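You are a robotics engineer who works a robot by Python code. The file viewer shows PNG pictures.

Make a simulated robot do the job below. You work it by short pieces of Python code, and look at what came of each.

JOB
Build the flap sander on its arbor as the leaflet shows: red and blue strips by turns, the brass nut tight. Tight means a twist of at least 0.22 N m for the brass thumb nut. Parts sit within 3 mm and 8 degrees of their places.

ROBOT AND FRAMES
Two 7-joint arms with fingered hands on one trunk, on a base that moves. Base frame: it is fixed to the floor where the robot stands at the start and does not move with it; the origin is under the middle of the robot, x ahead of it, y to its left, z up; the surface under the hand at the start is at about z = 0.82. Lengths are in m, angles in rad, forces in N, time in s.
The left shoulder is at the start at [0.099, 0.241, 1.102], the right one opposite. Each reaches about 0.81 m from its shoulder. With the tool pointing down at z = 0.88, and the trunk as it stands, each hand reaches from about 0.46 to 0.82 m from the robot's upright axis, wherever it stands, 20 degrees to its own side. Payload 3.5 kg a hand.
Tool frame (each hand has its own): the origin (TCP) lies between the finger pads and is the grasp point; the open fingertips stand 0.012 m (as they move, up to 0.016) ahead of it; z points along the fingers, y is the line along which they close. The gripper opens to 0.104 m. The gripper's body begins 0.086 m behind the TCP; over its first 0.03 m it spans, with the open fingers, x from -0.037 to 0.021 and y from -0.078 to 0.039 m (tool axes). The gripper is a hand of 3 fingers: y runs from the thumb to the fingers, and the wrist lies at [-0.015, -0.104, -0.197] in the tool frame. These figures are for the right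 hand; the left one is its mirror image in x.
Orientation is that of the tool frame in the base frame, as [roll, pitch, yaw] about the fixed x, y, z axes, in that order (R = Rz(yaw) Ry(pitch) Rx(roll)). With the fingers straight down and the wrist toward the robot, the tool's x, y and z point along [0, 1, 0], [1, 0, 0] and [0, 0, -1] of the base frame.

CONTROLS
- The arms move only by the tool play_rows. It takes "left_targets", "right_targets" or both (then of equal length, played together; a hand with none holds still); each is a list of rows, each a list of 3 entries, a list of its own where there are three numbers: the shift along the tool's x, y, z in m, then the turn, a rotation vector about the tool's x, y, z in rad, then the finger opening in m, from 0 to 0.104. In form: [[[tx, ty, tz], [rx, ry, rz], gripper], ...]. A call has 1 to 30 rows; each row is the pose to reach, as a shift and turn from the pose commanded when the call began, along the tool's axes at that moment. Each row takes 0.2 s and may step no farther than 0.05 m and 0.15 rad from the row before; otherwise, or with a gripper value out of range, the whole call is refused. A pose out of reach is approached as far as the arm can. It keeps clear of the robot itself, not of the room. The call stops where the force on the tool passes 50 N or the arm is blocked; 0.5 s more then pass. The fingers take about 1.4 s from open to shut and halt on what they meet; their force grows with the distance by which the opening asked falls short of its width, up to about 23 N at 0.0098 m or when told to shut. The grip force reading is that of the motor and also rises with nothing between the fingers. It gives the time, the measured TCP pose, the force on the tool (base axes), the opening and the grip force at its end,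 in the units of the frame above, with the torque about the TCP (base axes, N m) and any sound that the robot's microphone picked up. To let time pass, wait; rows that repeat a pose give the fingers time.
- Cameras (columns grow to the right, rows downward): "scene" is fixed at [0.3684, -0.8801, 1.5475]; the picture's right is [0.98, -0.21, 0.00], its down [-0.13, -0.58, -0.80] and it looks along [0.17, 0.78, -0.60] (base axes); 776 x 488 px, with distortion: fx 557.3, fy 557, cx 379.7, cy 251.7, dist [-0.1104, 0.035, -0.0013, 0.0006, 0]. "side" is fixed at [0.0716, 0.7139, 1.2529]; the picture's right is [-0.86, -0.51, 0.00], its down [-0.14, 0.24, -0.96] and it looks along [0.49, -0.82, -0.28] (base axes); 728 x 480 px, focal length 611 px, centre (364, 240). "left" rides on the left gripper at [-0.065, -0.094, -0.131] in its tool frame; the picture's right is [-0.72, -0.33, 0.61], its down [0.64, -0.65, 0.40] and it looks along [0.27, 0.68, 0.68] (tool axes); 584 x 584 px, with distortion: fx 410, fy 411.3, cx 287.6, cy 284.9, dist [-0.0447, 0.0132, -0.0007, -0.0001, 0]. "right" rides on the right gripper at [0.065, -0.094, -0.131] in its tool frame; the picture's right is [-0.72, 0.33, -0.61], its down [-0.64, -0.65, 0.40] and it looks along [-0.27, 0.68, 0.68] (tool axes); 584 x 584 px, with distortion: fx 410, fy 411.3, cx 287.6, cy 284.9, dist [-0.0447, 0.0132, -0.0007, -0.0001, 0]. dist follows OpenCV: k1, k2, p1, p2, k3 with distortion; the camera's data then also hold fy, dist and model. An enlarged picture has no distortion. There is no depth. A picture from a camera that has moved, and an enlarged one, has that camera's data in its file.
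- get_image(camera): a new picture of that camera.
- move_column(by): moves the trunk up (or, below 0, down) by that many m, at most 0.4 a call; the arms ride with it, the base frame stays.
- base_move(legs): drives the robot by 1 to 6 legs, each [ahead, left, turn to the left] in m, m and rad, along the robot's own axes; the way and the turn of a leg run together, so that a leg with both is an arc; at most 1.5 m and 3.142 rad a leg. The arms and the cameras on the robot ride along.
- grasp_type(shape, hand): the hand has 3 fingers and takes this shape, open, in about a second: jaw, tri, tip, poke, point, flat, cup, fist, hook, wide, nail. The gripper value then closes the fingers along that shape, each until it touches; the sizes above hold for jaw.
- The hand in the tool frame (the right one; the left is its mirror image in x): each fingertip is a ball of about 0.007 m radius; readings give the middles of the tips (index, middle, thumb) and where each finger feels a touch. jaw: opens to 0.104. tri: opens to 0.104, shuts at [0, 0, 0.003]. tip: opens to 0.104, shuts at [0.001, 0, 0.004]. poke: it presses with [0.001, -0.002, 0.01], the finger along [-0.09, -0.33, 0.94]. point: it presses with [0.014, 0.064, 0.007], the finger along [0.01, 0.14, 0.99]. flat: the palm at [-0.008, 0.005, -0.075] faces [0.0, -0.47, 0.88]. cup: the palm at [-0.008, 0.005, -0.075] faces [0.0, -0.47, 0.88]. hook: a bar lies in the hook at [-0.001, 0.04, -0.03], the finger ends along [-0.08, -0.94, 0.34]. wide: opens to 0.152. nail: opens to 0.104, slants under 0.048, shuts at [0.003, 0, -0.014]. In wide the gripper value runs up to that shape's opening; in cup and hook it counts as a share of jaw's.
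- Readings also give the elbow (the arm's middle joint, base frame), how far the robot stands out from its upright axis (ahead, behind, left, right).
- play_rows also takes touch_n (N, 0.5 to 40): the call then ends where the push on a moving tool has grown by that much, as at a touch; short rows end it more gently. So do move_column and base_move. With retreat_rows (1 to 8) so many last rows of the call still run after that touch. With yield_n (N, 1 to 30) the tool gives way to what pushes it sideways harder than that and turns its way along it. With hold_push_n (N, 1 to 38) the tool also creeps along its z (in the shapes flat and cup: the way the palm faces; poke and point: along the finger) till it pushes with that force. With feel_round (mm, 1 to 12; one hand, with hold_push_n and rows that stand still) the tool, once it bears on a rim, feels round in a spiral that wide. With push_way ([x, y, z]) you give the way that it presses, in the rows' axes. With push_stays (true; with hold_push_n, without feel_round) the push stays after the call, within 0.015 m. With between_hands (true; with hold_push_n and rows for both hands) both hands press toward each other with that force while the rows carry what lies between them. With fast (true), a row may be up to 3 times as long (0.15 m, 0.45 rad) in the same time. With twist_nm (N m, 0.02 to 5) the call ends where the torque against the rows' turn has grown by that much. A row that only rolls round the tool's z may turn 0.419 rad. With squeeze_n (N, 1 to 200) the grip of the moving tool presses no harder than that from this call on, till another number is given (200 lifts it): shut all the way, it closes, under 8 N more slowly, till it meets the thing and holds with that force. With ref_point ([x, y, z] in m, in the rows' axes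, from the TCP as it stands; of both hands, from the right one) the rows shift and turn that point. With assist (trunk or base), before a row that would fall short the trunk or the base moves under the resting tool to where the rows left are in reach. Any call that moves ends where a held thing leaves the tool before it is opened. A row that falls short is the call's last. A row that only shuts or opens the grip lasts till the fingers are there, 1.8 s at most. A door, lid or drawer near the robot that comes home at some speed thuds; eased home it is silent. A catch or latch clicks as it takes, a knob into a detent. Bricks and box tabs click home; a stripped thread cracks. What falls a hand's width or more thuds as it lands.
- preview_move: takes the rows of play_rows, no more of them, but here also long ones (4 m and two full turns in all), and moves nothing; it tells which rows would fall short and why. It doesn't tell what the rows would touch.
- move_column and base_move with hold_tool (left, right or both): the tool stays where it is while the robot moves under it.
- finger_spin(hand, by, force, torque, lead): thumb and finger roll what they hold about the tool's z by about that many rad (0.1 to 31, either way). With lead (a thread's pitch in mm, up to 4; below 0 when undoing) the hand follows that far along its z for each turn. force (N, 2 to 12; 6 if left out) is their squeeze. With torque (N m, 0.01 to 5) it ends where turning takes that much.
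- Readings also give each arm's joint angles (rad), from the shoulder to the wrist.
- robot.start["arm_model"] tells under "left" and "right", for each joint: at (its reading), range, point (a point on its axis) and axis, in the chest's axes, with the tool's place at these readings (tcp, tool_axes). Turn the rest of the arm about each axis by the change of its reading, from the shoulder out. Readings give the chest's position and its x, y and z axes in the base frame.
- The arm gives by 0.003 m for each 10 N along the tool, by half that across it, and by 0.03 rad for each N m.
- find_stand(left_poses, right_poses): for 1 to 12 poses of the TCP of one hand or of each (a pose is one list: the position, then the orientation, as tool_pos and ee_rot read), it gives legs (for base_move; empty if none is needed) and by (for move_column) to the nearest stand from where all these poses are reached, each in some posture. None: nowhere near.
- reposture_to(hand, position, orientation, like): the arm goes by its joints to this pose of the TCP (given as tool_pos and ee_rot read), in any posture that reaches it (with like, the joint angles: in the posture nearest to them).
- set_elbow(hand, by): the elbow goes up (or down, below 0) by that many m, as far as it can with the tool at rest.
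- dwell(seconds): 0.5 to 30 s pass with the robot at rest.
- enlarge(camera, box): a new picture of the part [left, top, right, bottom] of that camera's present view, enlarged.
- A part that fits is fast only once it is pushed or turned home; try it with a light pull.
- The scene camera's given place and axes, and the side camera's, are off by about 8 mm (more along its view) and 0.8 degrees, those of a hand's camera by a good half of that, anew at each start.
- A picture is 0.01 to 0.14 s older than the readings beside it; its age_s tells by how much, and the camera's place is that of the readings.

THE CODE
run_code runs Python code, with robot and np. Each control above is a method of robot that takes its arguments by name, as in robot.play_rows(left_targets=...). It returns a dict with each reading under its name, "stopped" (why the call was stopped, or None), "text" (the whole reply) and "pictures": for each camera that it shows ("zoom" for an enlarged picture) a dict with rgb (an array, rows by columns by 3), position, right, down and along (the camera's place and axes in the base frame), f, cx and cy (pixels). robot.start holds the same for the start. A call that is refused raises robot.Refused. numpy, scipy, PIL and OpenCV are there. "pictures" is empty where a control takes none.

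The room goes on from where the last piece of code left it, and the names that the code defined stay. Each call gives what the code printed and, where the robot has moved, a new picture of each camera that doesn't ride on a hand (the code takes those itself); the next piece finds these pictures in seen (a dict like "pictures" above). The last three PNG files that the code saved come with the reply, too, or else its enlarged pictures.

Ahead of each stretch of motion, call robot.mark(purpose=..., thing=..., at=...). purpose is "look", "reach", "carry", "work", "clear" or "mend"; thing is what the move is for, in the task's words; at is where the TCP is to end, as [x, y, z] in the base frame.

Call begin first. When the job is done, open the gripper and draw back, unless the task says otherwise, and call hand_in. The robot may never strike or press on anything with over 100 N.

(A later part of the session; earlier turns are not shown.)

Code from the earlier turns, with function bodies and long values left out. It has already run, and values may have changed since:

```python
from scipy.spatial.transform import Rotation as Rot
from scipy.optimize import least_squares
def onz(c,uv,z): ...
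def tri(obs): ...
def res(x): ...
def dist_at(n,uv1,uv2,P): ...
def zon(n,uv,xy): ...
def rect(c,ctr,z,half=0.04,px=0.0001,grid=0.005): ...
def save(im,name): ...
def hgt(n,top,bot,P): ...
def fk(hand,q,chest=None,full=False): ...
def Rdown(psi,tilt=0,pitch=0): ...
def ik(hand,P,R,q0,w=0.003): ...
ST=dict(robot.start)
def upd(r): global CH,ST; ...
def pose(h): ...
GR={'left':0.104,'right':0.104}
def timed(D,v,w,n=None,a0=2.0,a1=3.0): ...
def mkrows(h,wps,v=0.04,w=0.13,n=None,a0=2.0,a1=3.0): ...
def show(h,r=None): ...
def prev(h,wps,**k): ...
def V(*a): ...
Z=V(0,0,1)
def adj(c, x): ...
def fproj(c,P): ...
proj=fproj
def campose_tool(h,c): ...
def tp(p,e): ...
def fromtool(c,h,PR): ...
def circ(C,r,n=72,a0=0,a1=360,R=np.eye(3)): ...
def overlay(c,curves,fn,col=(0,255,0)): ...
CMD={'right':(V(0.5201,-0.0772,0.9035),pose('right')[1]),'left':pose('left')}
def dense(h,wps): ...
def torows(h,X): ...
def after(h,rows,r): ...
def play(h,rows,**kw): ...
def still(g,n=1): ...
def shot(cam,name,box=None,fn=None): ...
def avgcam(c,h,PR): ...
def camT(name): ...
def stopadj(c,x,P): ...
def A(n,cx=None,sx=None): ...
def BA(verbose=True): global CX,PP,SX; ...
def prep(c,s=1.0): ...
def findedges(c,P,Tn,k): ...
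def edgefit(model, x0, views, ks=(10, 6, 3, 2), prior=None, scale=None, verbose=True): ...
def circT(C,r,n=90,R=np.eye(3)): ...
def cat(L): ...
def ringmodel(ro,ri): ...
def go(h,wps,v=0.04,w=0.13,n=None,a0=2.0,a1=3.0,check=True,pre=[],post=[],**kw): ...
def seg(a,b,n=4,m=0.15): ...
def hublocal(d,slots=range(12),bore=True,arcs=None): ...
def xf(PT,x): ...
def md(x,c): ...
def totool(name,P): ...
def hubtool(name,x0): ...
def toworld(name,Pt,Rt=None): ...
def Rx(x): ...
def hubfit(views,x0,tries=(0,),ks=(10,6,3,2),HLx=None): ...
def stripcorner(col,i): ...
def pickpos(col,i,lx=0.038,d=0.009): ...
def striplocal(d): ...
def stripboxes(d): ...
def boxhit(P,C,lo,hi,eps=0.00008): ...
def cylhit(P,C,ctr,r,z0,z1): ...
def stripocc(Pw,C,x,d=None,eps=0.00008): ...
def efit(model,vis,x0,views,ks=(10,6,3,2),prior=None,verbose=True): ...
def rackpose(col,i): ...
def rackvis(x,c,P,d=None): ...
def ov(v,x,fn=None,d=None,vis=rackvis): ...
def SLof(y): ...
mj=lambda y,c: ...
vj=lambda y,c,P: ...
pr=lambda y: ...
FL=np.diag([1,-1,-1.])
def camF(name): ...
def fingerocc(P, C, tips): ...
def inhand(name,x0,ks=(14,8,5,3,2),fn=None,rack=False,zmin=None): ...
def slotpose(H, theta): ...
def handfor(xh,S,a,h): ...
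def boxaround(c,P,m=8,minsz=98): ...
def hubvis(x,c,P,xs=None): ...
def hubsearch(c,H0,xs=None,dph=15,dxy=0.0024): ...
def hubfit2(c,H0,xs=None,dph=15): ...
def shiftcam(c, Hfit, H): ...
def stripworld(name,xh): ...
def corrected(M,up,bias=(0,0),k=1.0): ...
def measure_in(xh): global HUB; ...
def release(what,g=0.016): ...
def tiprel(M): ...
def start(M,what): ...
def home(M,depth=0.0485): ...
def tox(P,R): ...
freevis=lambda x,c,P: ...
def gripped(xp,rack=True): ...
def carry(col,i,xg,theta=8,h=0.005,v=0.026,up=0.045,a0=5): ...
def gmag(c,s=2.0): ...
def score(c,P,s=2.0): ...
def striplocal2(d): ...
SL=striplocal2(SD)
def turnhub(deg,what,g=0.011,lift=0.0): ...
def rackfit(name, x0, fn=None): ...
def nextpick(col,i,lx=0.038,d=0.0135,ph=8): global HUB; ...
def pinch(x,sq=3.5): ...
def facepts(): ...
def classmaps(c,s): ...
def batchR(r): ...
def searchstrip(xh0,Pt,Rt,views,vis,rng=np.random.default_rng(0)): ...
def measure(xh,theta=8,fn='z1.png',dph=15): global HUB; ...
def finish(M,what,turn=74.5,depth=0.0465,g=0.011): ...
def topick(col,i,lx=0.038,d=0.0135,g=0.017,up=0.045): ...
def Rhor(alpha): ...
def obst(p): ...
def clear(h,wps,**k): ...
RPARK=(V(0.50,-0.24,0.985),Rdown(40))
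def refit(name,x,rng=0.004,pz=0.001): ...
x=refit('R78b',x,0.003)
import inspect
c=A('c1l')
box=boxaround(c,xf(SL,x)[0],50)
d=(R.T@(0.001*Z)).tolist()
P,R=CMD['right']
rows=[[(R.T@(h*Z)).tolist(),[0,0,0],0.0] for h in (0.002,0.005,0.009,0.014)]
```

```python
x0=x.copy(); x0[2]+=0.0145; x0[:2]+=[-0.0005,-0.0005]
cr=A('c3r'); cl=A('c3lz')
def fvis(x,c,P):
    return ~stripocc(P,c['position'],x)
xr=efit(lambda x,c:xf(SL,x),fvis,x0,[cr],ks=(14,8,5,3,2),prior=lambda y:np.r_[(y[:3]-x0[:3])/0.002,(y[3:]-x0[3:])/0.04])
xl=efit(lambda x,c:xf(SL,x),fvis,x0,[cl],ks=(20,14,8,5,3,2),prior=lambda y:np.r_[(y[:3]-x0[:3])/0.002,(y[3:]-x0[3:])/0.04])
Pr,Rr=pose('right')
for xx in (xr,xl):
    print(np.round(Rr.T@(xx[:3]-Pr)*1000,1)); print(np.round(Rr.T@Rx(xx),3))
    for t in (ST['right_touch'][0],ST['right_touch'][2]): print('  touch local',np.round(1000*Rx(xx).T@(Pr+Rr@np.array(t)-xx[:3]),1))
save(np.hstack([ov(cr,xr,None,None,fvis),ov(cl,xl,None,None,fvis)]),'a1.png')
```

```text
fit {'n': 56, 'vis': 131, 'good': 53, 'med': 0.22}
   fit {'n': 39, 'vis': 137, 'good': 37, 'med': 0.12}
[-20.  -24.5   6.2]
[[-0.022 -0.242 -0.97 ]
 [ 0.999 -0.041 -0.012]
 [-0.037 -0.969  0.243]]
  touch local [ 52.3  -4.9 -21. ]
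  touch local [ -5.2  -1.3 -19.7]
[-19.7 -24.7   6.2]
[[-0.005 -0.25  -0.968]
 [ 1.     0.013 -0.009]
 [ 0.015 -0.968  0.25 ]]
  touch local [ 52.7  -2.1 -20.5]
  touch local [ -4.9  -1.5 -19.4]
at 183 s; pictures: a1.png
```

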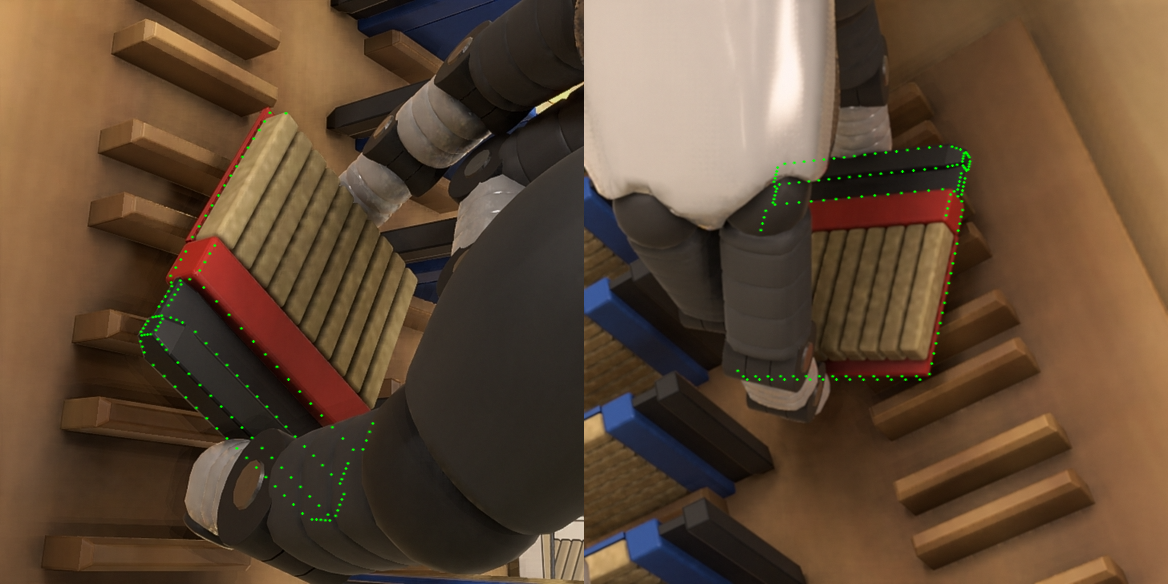

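```python
xs=(xr+xl)/2
SIN=(Rr.T@(xs[:3]-Pr),Rr.T@Rx(xs)); print(SIN)
def Rz(d): return Rot.from_rotvec([0,0,np.radians(d)]).as_matrix()
def slerp(Ra,Rb,f): return Rot.from_rotvec(f*Rot.from_matrix(Rb@Ra.T).as_rotvec()).as_matrix()@Ra
P,R=CMD['right']
for al,T in ((0,V(0.49,0.08,1.01)),(10,V(0.48,0.09,1.01)),(20,V(0.47,0.10,1.01)),(10,V(0.50,0.08,1.02))):
    RH=Rz(al+90)@SIN[1].T
    wps=[(P+0.04*Z,R),(P+V(0,0,0.11),slerp(R,RH,0.25)),(T+V(0,0,0.0),slerp(R,RH,0.7)),(T,RH)]
    print('alpha',al); prev('right',wps,v=0.025,w=0.1); clear('right',wps)
    O=T+RH@SIN[0]; RL=Rz(al+90)@FL; TL=O+Rz(al+90)@V(0.035,0,0.0035-0.012)
    prev('left',[(TL+V(0,0.04,0.06),slerp(CMD['left'][1],RL,0.8)),(TL+0.04*Z,RL),(TL,RL)])
```

```text
(array([-0.0199, -0.0246,  0.0062]), array([[-0.0135, -0.2462, -0.9691],
       [ 0.9998, -0.0141, -0.0104],
       [-0.0111, -0.9691,  0.2463]]))
alpha 0
20 rows
every row is in reach
right fingertips at the last pose, as now bent (base frame): [[0.494, 0.112, 1.01], [0.434, 0.077, 1.004], [0.492, 0.044, 1.01]]
   clearance {'wheel': (np.float64(0.053), 'cam'), 'arbor': (np.float64(0.106), 'flange'), 'leaflet': (np.float64(0.124), 'fingers'), 'table': (np.float64(0.051), 'fingers')}
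12 rows
every row is in reach
left fingertips at the last pose, as now bent (base frame): [[0.508, 0.085, 1.016], [0.508, 0.102, 1.016], [0.472, 0.091, 1.017]]
alpha 10
20 rows
every row is in reach
right fingertips at the last pose, as now bent (base frame): [[0.478, 0.123, 1.01], [0.425, 0.077, 1.004], [0.488, 0.055, 1.01]]
   clearance {'wheel': (np.float64(0.042), 'cam'), 'arbor': (np.float64(0.106), 'flange'), 'leaflet': (np.float64(0.124), 'fingers'), 'table': (np.float64(0.051), 'fingers')}
14 rows
every row is in reach
left fingertips at the last pose, as now bent (base frame): [[0.497, 0.098, 1.016], [0.494, 0.115, 1.016], [0.46, 0.098, 1.017]]
alpha 20
21 rows
every row is in reach
right fingertips at the last pose, as now bent (base frame): [[0.462, 0.132, 1.01], [0.418, 0.078, 1.004], [0.484, 0.067, 1.01]]
   clearance {'wheel': (np.float64(0.03), 'cam'), 'arbor': (np.float64(0.099), 'cam'), 'leaflet': (np.float64(0.124), 'fingers'), 'table': (np.float64(0.051), 'fingers')}
15 rows
every row is in reach
left fingertips at the last pose, as now bent (base frame): [[0.485, 0.111, 1.016], [0.48, 0.127, 1.016], [0.449, 0.105, 1.017]]
alpha 10
20 rows
every row is in reach
right fingertips at the last pose, as now bent (base frame): [[0.498, 0.113, 1.02], [0.445, 0.067, 1.014], [0.508, 0.045, 1.02]]
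   clearance {'wheel': (np.float64(0.02), 'cam'), 'arbor': (np.float64(0.089), 'cam'), 'leaflet': (np.float64(0.124), 'fingers'), 'table': (np.float64(0.051), 'fingers')}
14 rows
every row is in reach
left fingertips at the last pose, as now bent (base frame): [[0.517, 0.088, 1.026], [0.514, 0.105, 1.026], [0.48, 0.088, 1.027]]
at 183 s; pictures: scene, side
```

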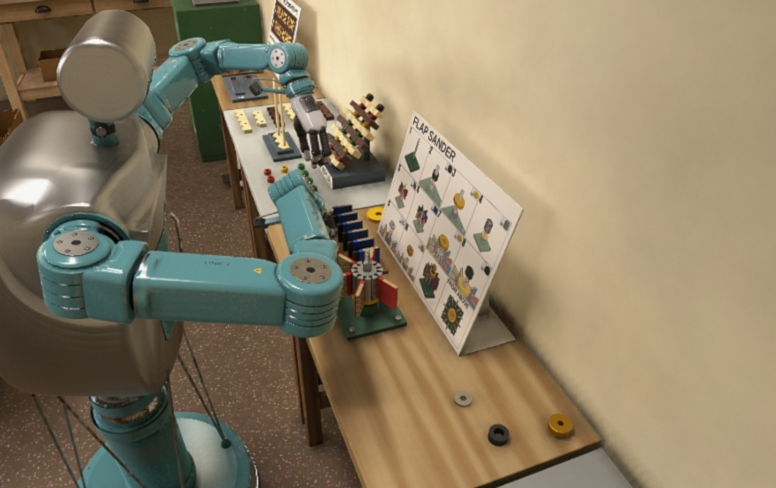

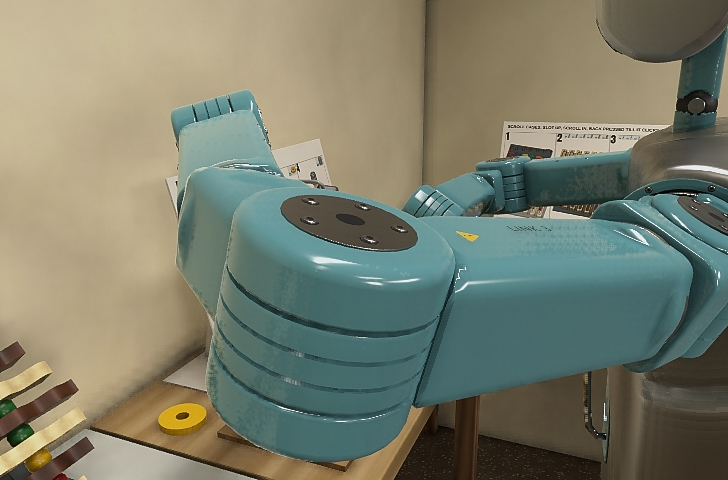

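```python
al=0; T=V(0.49,0.08,1.01); P,R=CMD['right']
RH=Rz(al+90)@SIN[1].T
wps=[(P+0.04*Z,R),(P+V(0,0,0.11),slerp(R,RH,0.25)),(T,slerp(R,RH,0.7)),(T,RH)]
robot.mark(purpose='mend',thing='fallen red strip',at=T.tolist())
r=go('right',wps,v=0.022,w=0.09,a0=3,a1=4)
print(ST['right_fingertips'],ST.get('right_touch'),ST['right_gripper_force'],ST['right_width'],ST['right_elbow'],ST['right_joint angles'])
shot('right','c4r',[150,230,400,480],'a1.png'); shot('left','c4l',None,'a2.png')
```

```text
right t 187.7 P [0.4897 0.079  1.0082] psi 89.17 z [ 0.9714 -0.0111  0.2372] F [-0.5, -0.4, -0.7] M [0.05, -0.02, -0.02] w 0.0523 gf 4.3 stop: None
   read-cmd mm [-0.3 -1.  -1.8] mrad [-2.3  9.5 -0.5] sound []
[[0.0004, 0.0343, 0.0042], [-0.0089, -0.0028, -0.0553], [0.0007, -0.0356, 0.0027]] [[0.0004, 0.0274, 0.0048], None, [0.0, -0.0285, 0.0033]] 4.3 0.0523 [0.3993, -0.261, 1.077] [1.752, 0.154, -2.019, 2.189, -0.522, -1.518, 0.202]
at 188 s; pictures: scene, side, a1.png, a2.png
```

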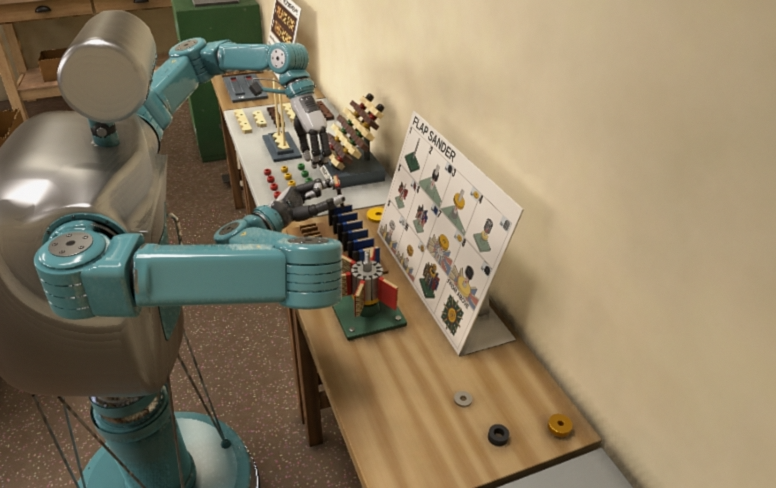

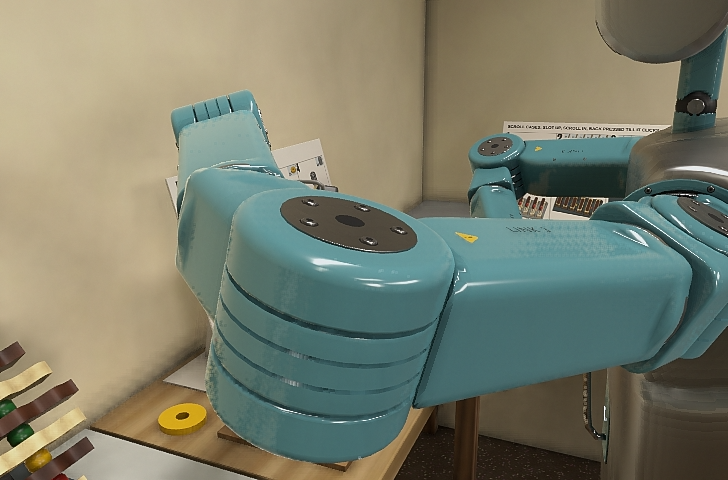

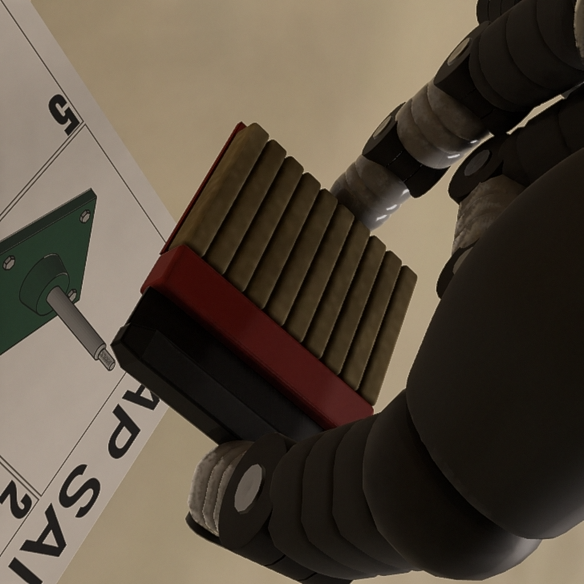

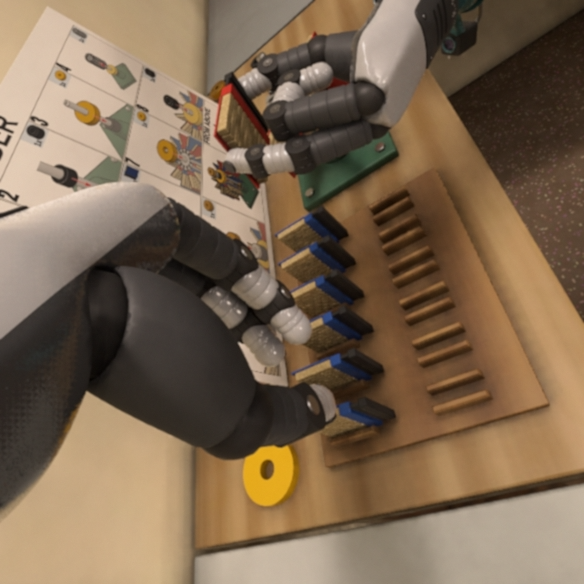

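```python
Pr,Rr=pose('right')
x0=tox(Pr+Rr@SIN[0],Rr@SIN[1]); print(x0)
cl=A('c4l'); box=boxaround(cl,xf(SL,x0)[0],20); shot('left','c4lz',box); cl=A('c4lz'); cr=A('c4r')
best=None
piv=Pr+Rr@V(0,0,0.004)
for a in range(-20,21,5):
    Q=Rot.from_rotvec(Rr[:,1]*np.radians(a)).as_matrix(); x1=tox(piv+Q@(x0[:3]-piv),Q@Rx(x0))
    xx=efit(lambda x,c:xf(SL,x),fvis,x1,[cr],ks=(10,6,3,2),prior=lambda y:np.r_[(y[:3]-x1[:3])/0.002,(y[3:]-x1[3:])/0.04],verbose=False)
    print(a,efit.q,np.round(xx[:3],4),np.round(np.degrees(xx[3:]),1))
    if best is None or efit.q['good']>best[0]: best=(efit.q['good'],xx)
xr=best[1]
xl=efit(lambda x,c:xf(SL,x),fvis,xr,[cl],ks=(20,14,8,5,3,2),prior=lambda y:np.r_[(y[:3]-xr[:3])/0.002,(y[3:]-xr[3:])/0.04]); print(np.round(xl[:3],4),np.round(np.degrees(xl[3:]),1))
save(np.hstack([ov(cr,xr,None,None,fvis),ov(cl,xl,None,None,fvis)]),'a1.png'); save(cl['rgb'],'a2.png')
```

```text
[ 0.4907  0.0546  1.0293 -0.0023  0.0095  1.5703]
-20 {'n': 40, 'vis': 130, 'good': 34, 'med': 0.14} [0.485  0.0544 1.028 ] [ -0.8 -17.8  88.8]
-15 {'n': 57, 'vis': 130, 'good': 54, 'med': 0.17} [0.4847 0.0523 1.0272] [ -0.5 -13.   88.3]
-10 {'n': 32, 'vis': 130, 'good': 29, 'med': 0.19} [0.488  0.0559 1.0282] [ -0.1 -10.4  88.4]
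-5 {'n': 25, 'vis': 130, 'good': 21, 'med': 0.55} [0.4872 0.0528 1.0266] [ 0.5 -4.7 89. ]
0 {'n': 27, 'vis': 130, 'good': 25, 'med': 0.25} [0.4883 0.053  1.0278] [ 0.8  0.4 87.1]
5 {'n': 18, 'vis': 131, 'good': 15, 'med': 0.17} [0.4924 0.0545 1.0306] [ 0.5  5.7 91.9]
10 {'n': 20, 'vis': 131, 'good': 17, 'med': 0.38} [0.4944 0.0542 1.0304] [ 2.   9.  89.3]
15 {'n': 24, 'vis': 132, 'good': 22, 'med': 0.26} [0.496  0.0547 1.0285] [ 0.1 15.4 88.9]
20 {'n': 24, 'vis': 132, 'good': 18, 'med': 0.42} [0.4978 0.0538 1.0293] [ 1.6 21.4 90. ]
   fit {'n': 28, 'vis': 156, 'good': 24, 'med': 0.23}
[0.4856 0.0511 1.0263] [ -3.5 -16.6  87.4]
at 188 s; pictures: a1.png, a2.png
```

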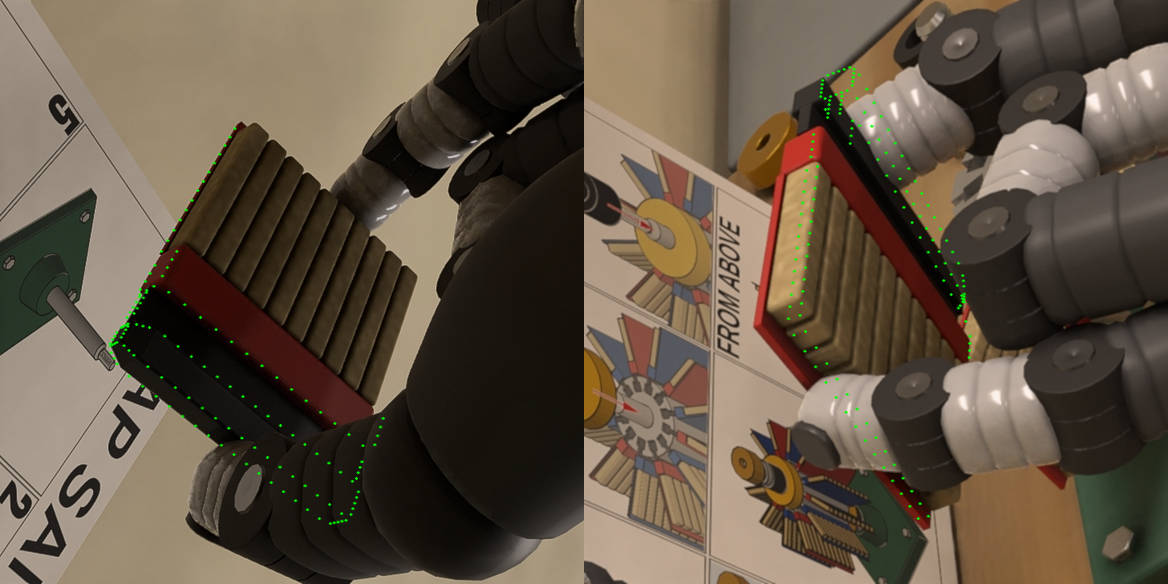

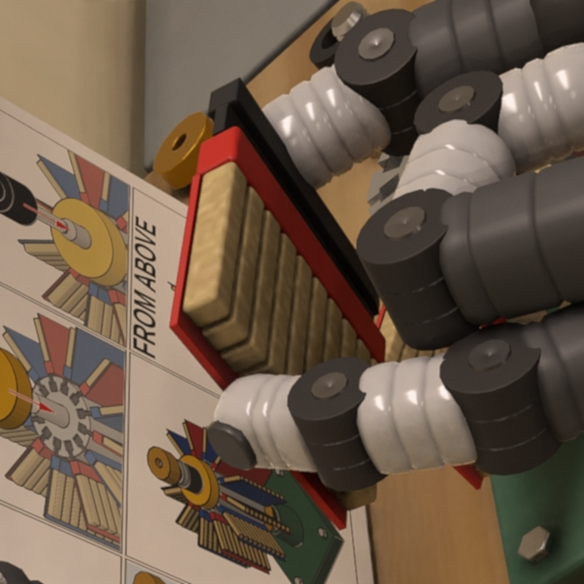

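```python
Lp=np.array([[0,0,0],[0.0549,-0.004,0],[0.0549,-0.004,-0.0499],[0.0184,0.00385,0],[0.0184,-0.004,0]]); Lu=np.array([[229,90],[170,325],[338,526],[238,162],[197,174]])
Rp_=np.array([[0.0549,-0.003,-0.0499],[0.0184,0.00385,-0.0499],[0.0092,0.00385,-0.0499],[0.0092,0.00385,0]]); Ru=np.array([[243,122],[186,243],[159,273],[373,410]])
def res(y):
    R=Rx(y); return np.r_[(proj(cl,Lp@R.T+y[:3])-Lu).ravel(),(proj(cr,Rp_@R.T+y[:3])-Ru).ravel()[:6]]
s=least_squares(res,x0,x_scale=0.001); print(np.round(s.fun,1)); y=s.x; print(np.round(y[:3],4),np.round(np.degrees(y[3:]),1))
xl=efit(lambda x,c:xf(SL,x),fvis,y,[cl],ks=(10,8,5,3,2),prior=lambda q:np.r_[(q[:3]-y[:3])/0.002,(q[3:]-y[3:])/0.04]); print(np.round(xl[:3],4),np.round(np.degrees(xl[3:]),1))
xr=efit(lambda x,c:xf(SL,x),fvis,y,[cr],ks=(10,8,5,3,2),prior=lambda q:np.r_[(q[:3]-y[:3])/0.002,(q[3:]-y[3:])/0.04]); print(np.round(xr[:3],4),np.round(np.degrees(xr[3:]),1))
for xx in (xr,xl):
    for t in (ST['right_touch'][0],ST['right_touch'][2]): print('  touch local',np.round(1000*Rx(xx).T@(Pr+Rr@np.array(t)-xx[:3]),1))
save(np.hstack([ov(cr,xr,None,None,fvis),ov(cl,xl,None,None,fvis)]),'a1.png')
```

```text
[ 0.4  3.7 -1.   0.5  1.4  5.5 -1.3 -8.6  0.2 -1.3 -1.6 -1.6 -1.8 -4.9  1.4  5. ]
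[0.4888 0.0539 1.0284] [ 0.1 -9.9 88. ]
   fit {'n': 68, 'vis': 156, 'good': 68, 'med': 0.25}
[0.4899 0.0536 1.0287] [ -0.4 -10.2  89.1]
   fit {'n': 54, 'vis': 131, 'good': 52, 'med': 0.16}
[0.4889 0.0547 1.0291] [ -1.2 -11.6  90.8]
  touch local [ 52.   -2.5 -20.2]
  touch local [ -3.9   0.5 -20.2]
  touch local [ 52.9  -0.5 -20.4]
  touch local [ -3.    0.8 -19.5]
at 188 s; pictures: a1.png
```

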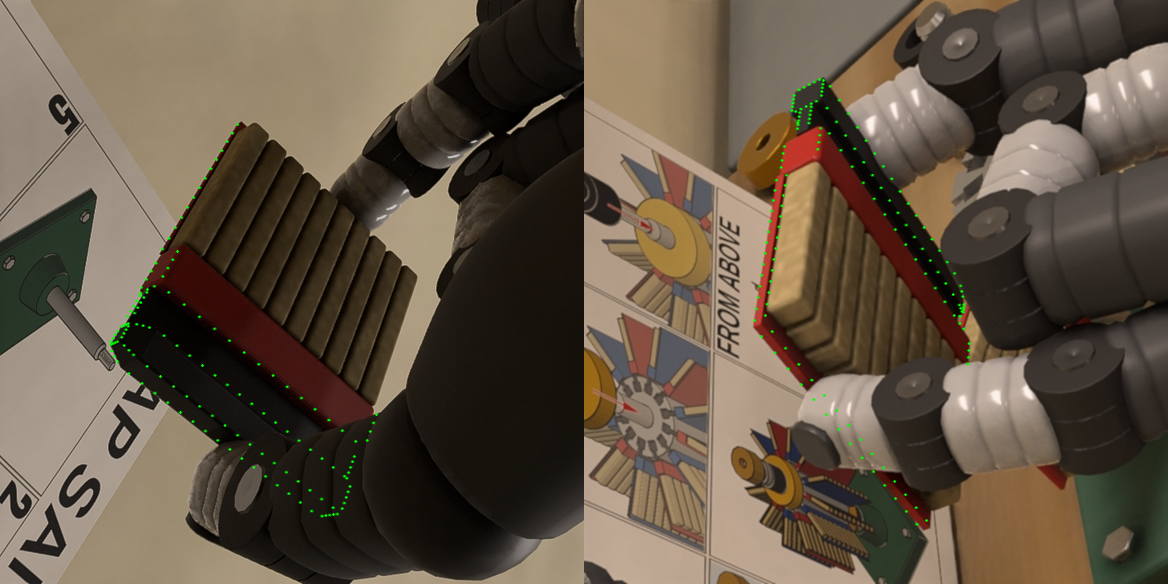

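```python
xs=(xr+xl)/2; xs[:3]=xl[:3]; Rs=Rx(xs)
RL=Rs@FL; TL=xs[:3]+Rs@V(0.035,0.0,0.0035-0.0125)
up=Rs[:,2]
robot.mark(purpose='mend',thing='fallen red strip, taken over by the left hand',at=TL.tolist())
P,R=CMD['left']
wps=[(P+V(0.005,-0.03,0.055),slerp(R,RL,0.3),0.02),(TL+0.055*up+V(0,0.04,0),slerp(R,RL,0.9),0.016),(TL+0.045*up,RL,0.016),(TL+0.026*up,RL,0.016)]
r=go('left',wps,v=0.03,w=0.12,a0=2,a1=4)
print(ST['left_fingertips'],ST.get('left_touch'),ST.get('right_touch'))
shot('left','c5l',None,'a2.png'); shot('right','c5r',[150,230,400,480]); shot('left','c5lz',[230,230,450,450])
Pl,Rl=pose('left'); xw=xs
xh0=tox(FL@Rl.T@(xw[:3]-Pl),FL@Rl.T@Rx(xw)); print(xh0)
xh,im=inhand('c5lz',xh0)
save(np.hstack([im,ov(A('c5r'),xr,None,None,fvis)]),'a1.png')
```

```text
left t 191.0 P [0.4856 0.0889 1.0418] psi -0.35 z [ 0.1835 -0.0103 -0.983 ] F [-0.7, -0.5, 0.8] M [0.05, -0.02, 0.01] w 0.0163 gf 0.1 stop: None
   read-cmd mm [-1.2  0.1 -3.2] mrad [ 4.1  5.  -5.3] sound []
[[-0.0061, 0.0153, 0.004], [0.0111, 0.0151, 0.0046], [-0.0004, -0.0159, 0.0034]] None [[-0.0001, 0.0289, 0.0036], None, [-0.0005, -0.0292, 0.0029]]
[-0.0352 -0.0021 -0.014  -0.0051  0.003   0.0059]
   fit {'n': 73, 'vis': 129, 'good': 71, 'med': 0.18}
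   in hand mm [-35.29  -1.37 -14.79] deg [ 0.5  -0.64 -0.07]
at 191 s; pictures: scene, side, a2.png, a1.png
```

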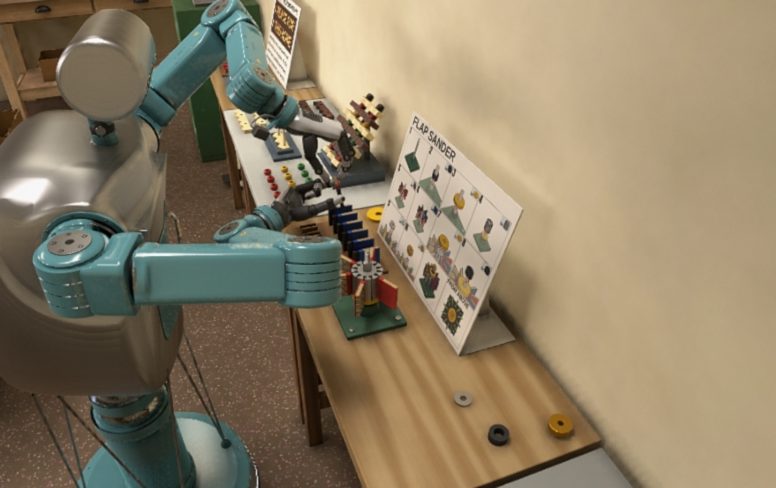

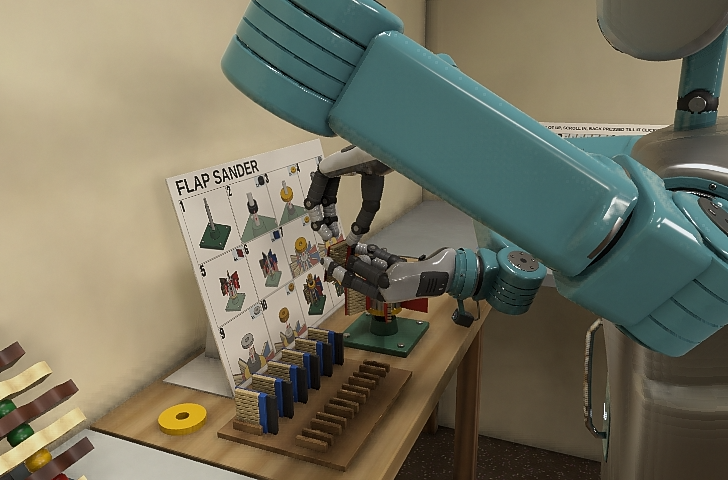

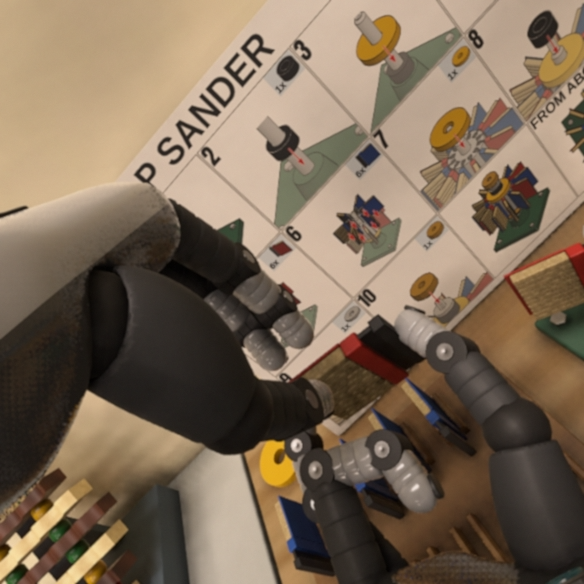

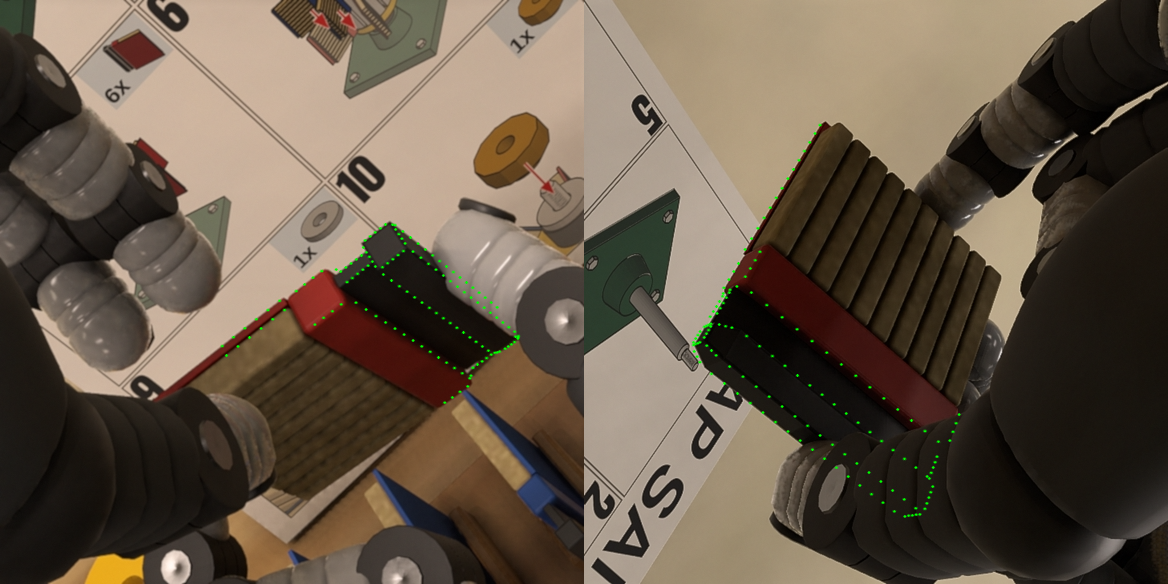

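```python
shot('side','c5s',[295,190,415,310],'a1.png'); shot('scene','c5c',[280,140,370,230],'a2.png')
```

```text
at 191 s; pictures: a1.png, a2.png
```

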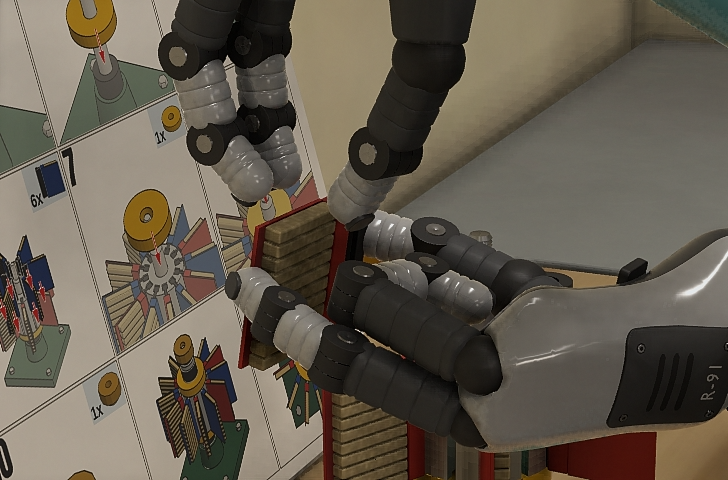

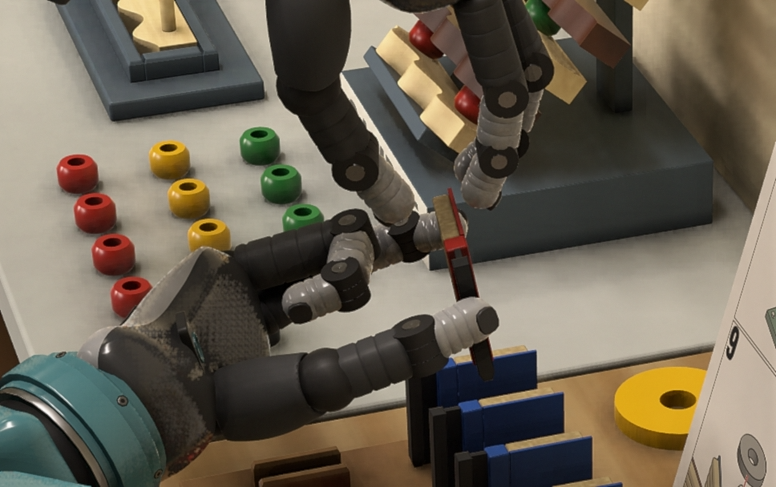

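```python
cs,cc,cl5=A('c5s'),A('c5c'),A('c5l')
def tr(obs):
    s=least_squares(lambda p:np.concatenate([(proj(c,p[None])[0]-np.array(u))/c['f']*1000 for c,u in obs]),V(0.46,0.09,1.02),x_scale=0.001); return s.x,np.round(s.fun,1)
loc=lambda p:np.round(1000*Rs.T@(p-xs[:3]),1)
for nm,obs in dict(pip=[(cs,(362,270)),(cc,(348,217)),(cl5,(315,468))],dip=[(cs,(428,262)),(cc,(342,268)),(cl5,(382,450))],idxdip=[(cs,(286,297)),(cc,(404,222)),(cl5,(299,444))],thumbj=[(cs,(385,152)),(cc,(355,167))],corner=[(cs,(257,228)),(cc,(451,188))]).items():
    p,e=tr(obs); print(nm,p,loc(p),e)
Pl,Rl=pose('left')
for t in ST['left_fingertips']: print(loc(Pl+Rl@np.array(t)))
```

```text
pip [0.4553 0.1055 1.0212] [51.9 35.4 -0.2] [ 0.5  0.2 -0.1  0.8 -0.2 -0.1]
dip [0.4482 0.078  1.0167] [24.5 43.2 -3.6] [ 0.1  0.6 -1.2 -0.  -0.1 -0.2]
idxdip [0.4764 0.116  1.0114] [ 62.7  16.5 -13.7] [ 0.8  0.9 -0.7  0.8 -0.4 -0.3]
thumbj [0.4582 0.0861 1.0535] [32.2 26.5 30.8] [ 0.8  0.7  1.  -1. ]
corner [0.494  0.1068 1.0294] [53.3 -4.1  0.6] [-0.1 -0.1 -0.2  0.2]
[ 29.  -13.5  10. ]
[ 46.2 -13.4   9.5]
[34.9 17.7 10.8]
at 191 s; pictures: none, as the robot has not moved
```

```python
rows=[[[0,0.0012*min(1,2*f),0.0245*f],[0,0,0],0.016] for f in (0.2,0.5,0.8,0.95,1.0)]
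r=play('left',rows,touch_n=2.5)
print(ST['left_fingertips'],ST.get('left_touch'),ST.get('right_touch'))
shot('left','c6lz',[230,230,450,450])
xh,im=inhand('c6lz',V(-0.0353,0,0.0095,0,0,0),fn='a1.png'); shot('scene','c6c',[280,140,370,230],'a2.png')
```

```text
left t 192.5 P [0.4918 0.0881 1.0188] psi -0.35 z [ 0.1845 -0.0103 -0.9828] F [0.5, -0.5, -0.5] M [-0.01, -0.01, 0.02] w 0.0163 gf 0.0 stop: None
   read-cmd mm [-0.8 -0.4 -2.3] mrad [ 4.1  4.  -5.3] sound []
[[-0.0061, 0.0153, 0.004], [0.0111, 0.0151, 0.0046], [-0.0004, -0.0159, 0.0034]] None [[-0.0003, 0.0279, 0.0036], None, [0.0004, -0.0295, 0.0037]]
   fit {'n': 54, 'vis': 131, 'good': 53, 'med': 0.12}
   in hand mm [-34.76  -0.01   9.69] deg [ 0.28 -0.43 -0.17]
at 192 s; pictures: scene, side, a1.png, a2.png
```

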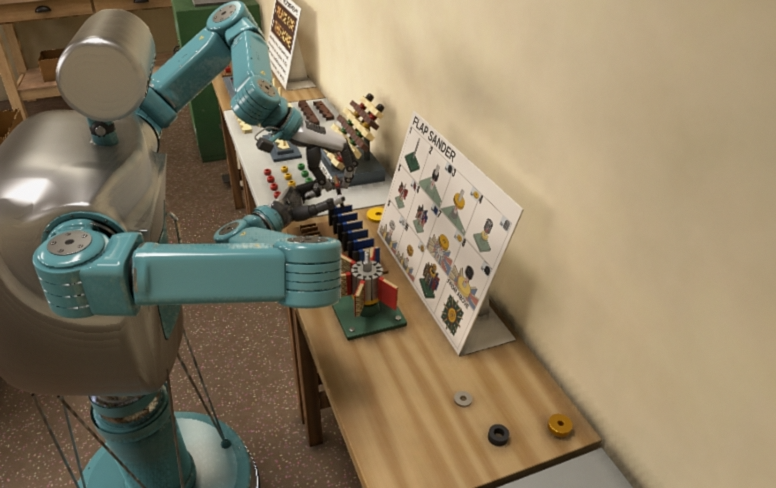

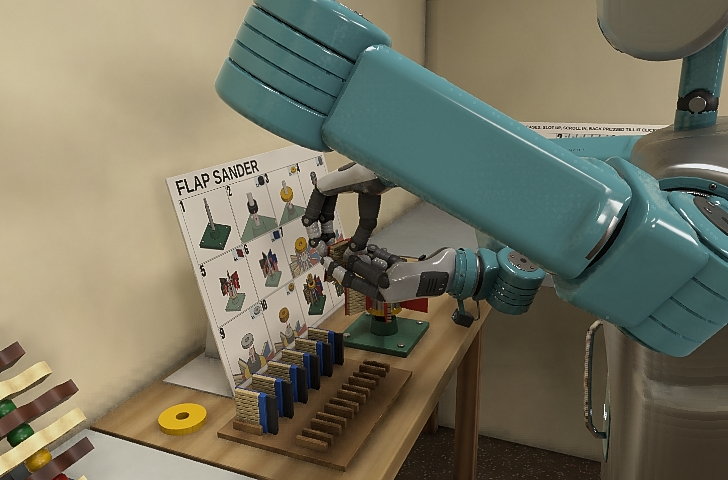

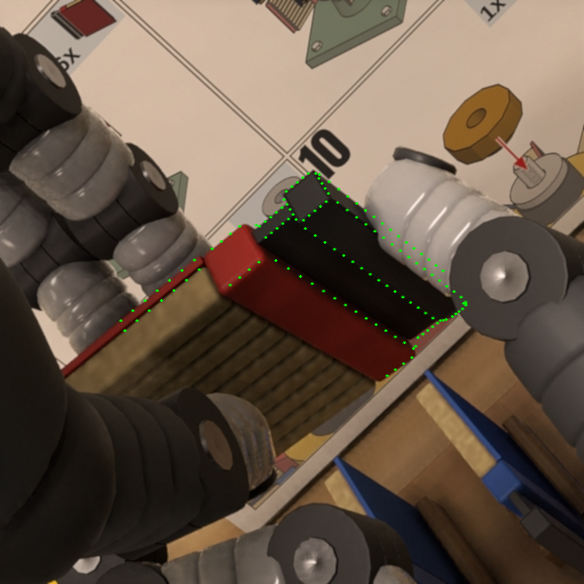

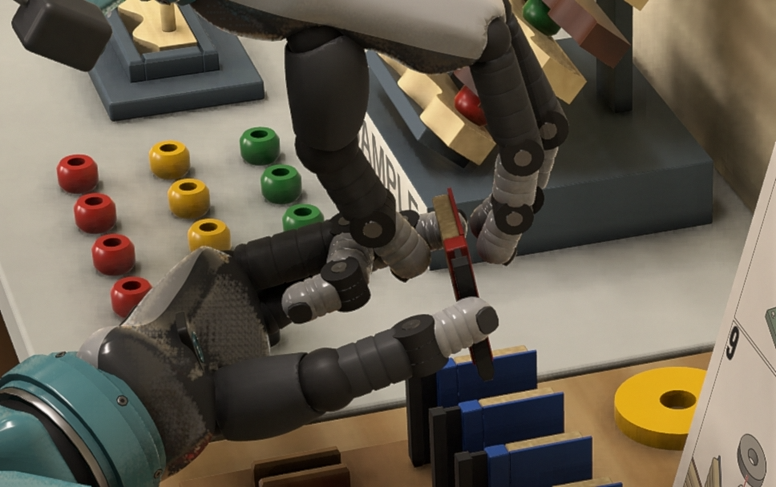

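```python
play('left',still(0.0,3),squeeze_n=4); print(ST['left_fingertips'],ST.get('left_touch'),ST.get('right_touch'))
if ST['left_gripper_force']<2.4: play('left',still(0.0,2)); print(ST['left_fingertips'],ST.get('left_touch'),ST.get('right_touch'))
shot('left','c7lz',[230,230,450,450])
xh,im=inhand('c7lz',xh,fn='a1.png'); shot('scene','c7c',[280,140,370,230],'a2.png')
```

```text
left t 194.2 P [0.4922 0.0881 1.0187] psi -0.35 z [ 0.1845 -0.0103 -0.9828] F [1.4, -1.4, 1.0] M [-0.03, -0.02, 0.01] w 0.0011 gf 4.4 stop: None
   read-cmd mm [-0.4 -0.4 -2.4] mrad [ 4.1  4.  -5.3] sound []
[[-0.0061, 0.0078, 0.0052], [0.011, 0.0095, 0.003], [-0.0002, -0.011, 0.0029]] [[-0.0063, 0.0026, 0.0047], [0.0107, 0.0032, 0.0037], [-0.0001, -0.0051, 0.0021]] [[-0.0004, 0.0282, 0.0044], None, [0.0004, -0.0293, 0.0028]]
   fit {'n': 55, 'vis': 130, 'good': 54, 'med': 0.13}
   in hand mm [-34.34   1.29   9.09] deg [-0.69  0.21 -0.41]
at 194 s; pictures: scene, side, a1.png, a2.png
```

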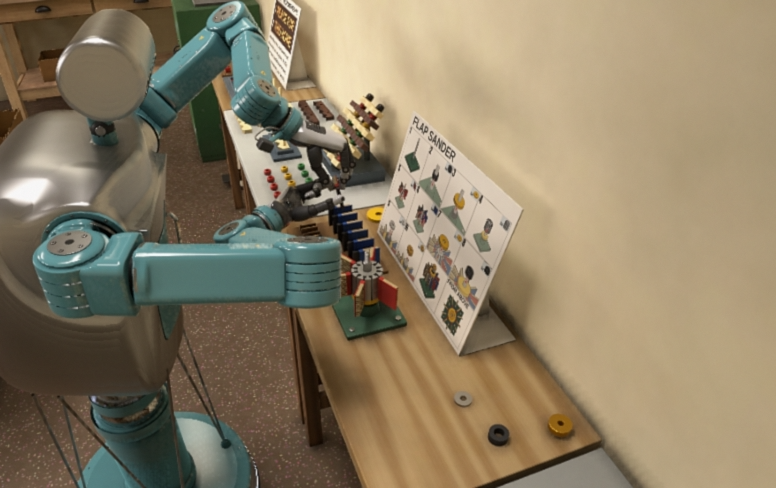

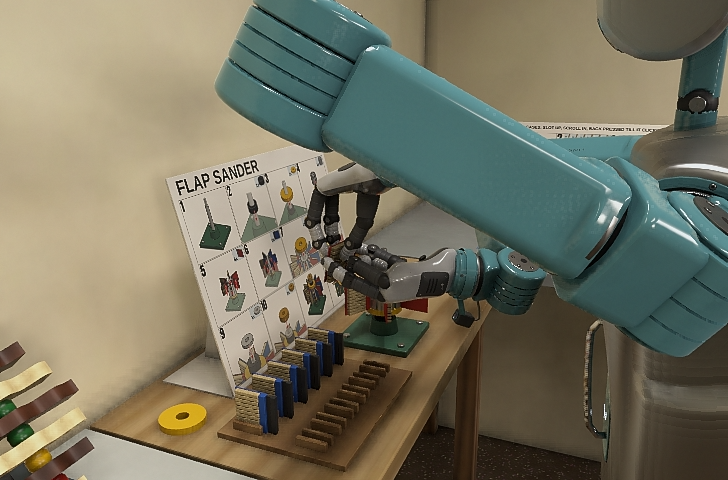

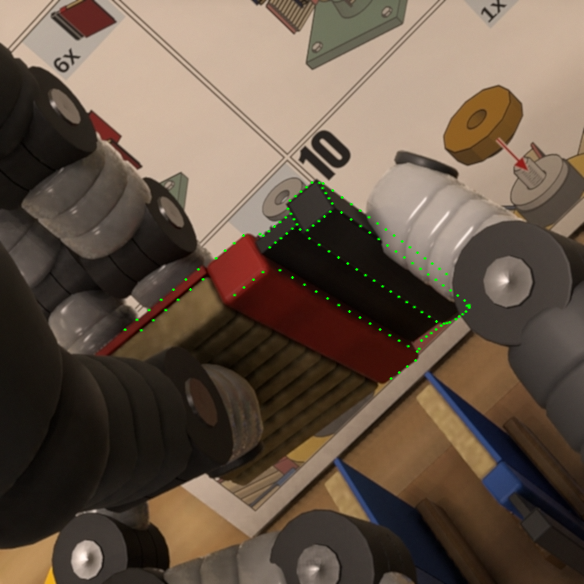

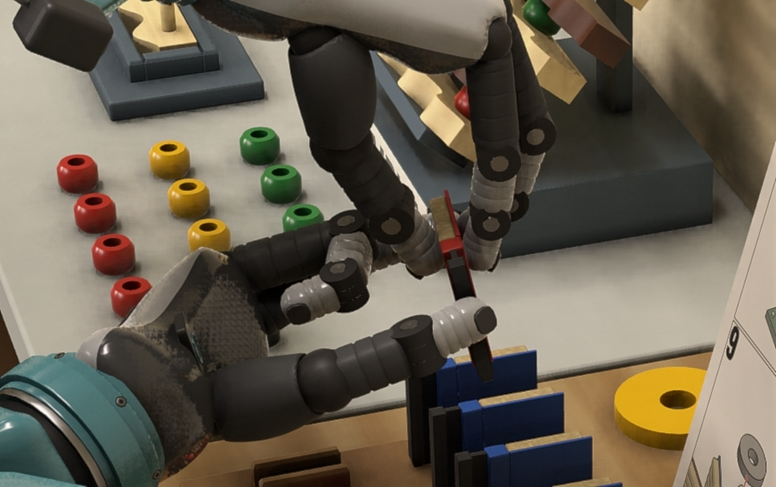

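```python
P,R=CMD['right']; PK,RK=RPARK; PK=np.array(PK)
wps=[(P-0.035*R[:,2],R,0.072),(P-0.065*R[:,2],R,0.072),(V(0.425,-0.03,1.01),slerp(R,RK,0.15)),(V(0.45,-0.17,1.03),slerp(R,RK,0.6)),(PK,RK,0.06)]
GR['right']=0.072
prev('right',wps,v=0.035,w=0.13); clear('right',wps)
robot.mark(purpose='clear',thing='fallen red strip',at=PK.tolist())
r=go('right',wps,v=0.035,w=0.13,a0=2,a1=4,pre=still(0.072,2))
print(ST['left_fingertips'],ST.get('left_touch'),ST['right_joint angles'])
shot('left','c8lz',[230,230,450,450])
xh,im=inhand('c8lz',xh,fn='a1.png'); shot('right','c8r',None,'a2.png')
```

```text
20 rows
right hand would fall short: row 3, 4, 5, 6, 7, 8, 9, 10, 11, 12, 13, 14, 15, 16, 17, 18, 19, 20 (row 3: the arm would meet the robot's body; short by 0.025 m and 0.035 rad; another posture of the arm reaches the last pose; with assist the robot looks for a place from which the rows are in reach)
right fingertips at the last pose, as now bent (base frame): [[0.525, -0.219, 0.98], [0.504, -0.249, 1.039], [0.473, -0.263, 0.981]]
   clearance {'wheel': (np.float64(0.055), 'cam'), 'arbor': (np.float64(0.081), 'fingers'), 'leaflet': (np.float64(0.152), 'fingers'), 'table': (np.float64(0.057), 'cam')}
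Traceback (most recent call last):
  File "code117", line 6, in <module>
    r=go('right',wps,v=0.035,w=0.13,a0=2,a1=4,pre=still(0.072,2))
  File "code40", line 7, in go
    if 'every row is in reach' not in t: raise RuntimeError(t)
                                         ^^^^^^^^^^^^^^^^^^^^^
RuntimeError: right hand would fall short: row 5, 6, 7, 8, 9, 10, 11, 12, 13, 14, 15, 16, 17, 18, 19, 20, 21, 22, 23 (row 5: the arm would meet the robot's body; short by 0.022 m and 0.017 rad; another posture of the arm reaches the last pose; with assist the robot looks for a place from which the rows are in reach)
right fingertips at the last pose, as now bent (base frame): [[0.525, -0.219, 0.98], [0.504, -0.249, 1.039], [0.473, -0.263, 0.981]]
at 194 s; pictures: scene, side
```

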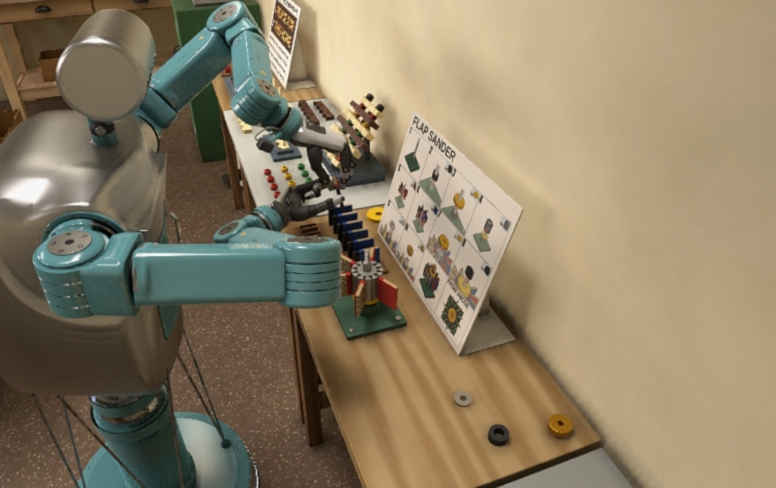

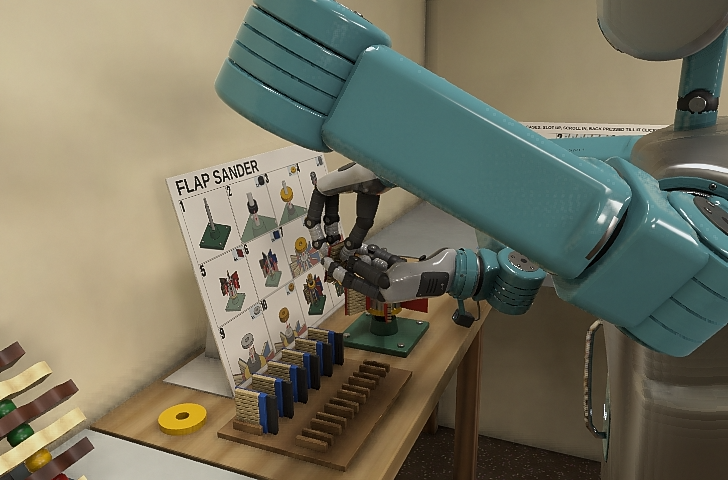

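```python
robot.mark(purpose='clear',thing='fallen red strip',at=CMD['right'][0].tolist())
play('right',still(0.070,2)); print(ST['right_fingertips'],ST.get('right_touch'),ST['left_fingertips'],ST.get('left_touch'))
shot('left','c8lz',[230,230,450,450])
xh,im=inhand('c8lz',xh,fn='a1.png'); shot('scene','c8c',[280,140,370,230],'a2.png')
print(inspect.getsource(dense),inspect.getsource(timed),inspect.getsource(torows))
```

```text
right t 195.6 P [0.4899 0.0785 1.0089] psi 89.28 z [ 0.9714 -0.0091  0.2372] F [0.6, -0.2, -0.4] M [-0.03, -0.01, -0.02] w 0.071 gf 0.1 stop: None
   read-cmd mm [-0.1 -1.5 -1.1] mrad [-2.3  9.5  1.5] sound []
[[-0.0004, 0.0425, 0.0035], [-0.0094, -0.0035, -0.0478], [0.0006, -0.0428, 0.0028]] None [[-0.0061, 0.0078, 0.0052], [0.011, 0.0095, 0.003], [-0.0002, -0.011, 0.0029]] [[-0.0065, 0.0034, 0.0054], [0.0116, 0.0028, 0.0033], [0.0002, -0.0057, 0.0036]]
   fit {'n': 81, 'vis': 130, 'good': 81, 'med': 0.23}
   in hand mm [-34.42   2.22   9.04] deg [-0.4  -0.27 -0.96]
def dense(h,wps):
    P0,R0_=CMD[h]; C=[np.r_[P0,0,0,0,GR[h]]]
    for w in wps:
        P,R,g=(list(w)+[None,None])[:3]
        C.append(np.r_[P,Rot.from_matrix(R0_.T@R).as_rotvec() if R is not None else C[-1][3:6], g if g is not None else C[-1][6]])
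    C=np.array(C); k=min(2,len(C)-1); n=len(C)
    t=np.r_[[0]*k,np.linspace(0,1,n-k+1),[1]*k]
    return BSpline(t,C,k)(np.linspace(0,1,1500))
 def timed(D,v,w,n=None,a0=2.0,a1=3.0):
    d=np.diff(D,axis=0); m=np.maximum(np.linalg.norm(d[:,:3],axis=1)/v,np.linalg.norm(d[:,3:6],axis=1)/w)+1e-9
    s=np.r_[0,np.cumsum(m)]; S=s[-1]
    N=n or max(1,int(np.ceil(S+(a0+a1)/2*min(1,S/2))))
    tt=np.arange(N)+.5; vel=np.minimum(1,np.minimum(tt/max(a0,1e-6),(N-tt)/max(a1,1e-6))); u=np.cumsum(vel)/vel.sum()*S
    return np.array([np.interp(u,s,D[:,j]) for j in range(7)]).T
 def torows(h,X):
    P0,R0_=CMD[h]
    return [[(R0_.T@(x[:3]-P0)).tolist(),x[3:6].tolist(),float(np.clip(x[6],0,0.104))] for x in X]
at 196 s; pictures: scene, side, a1.png, a2.png
```

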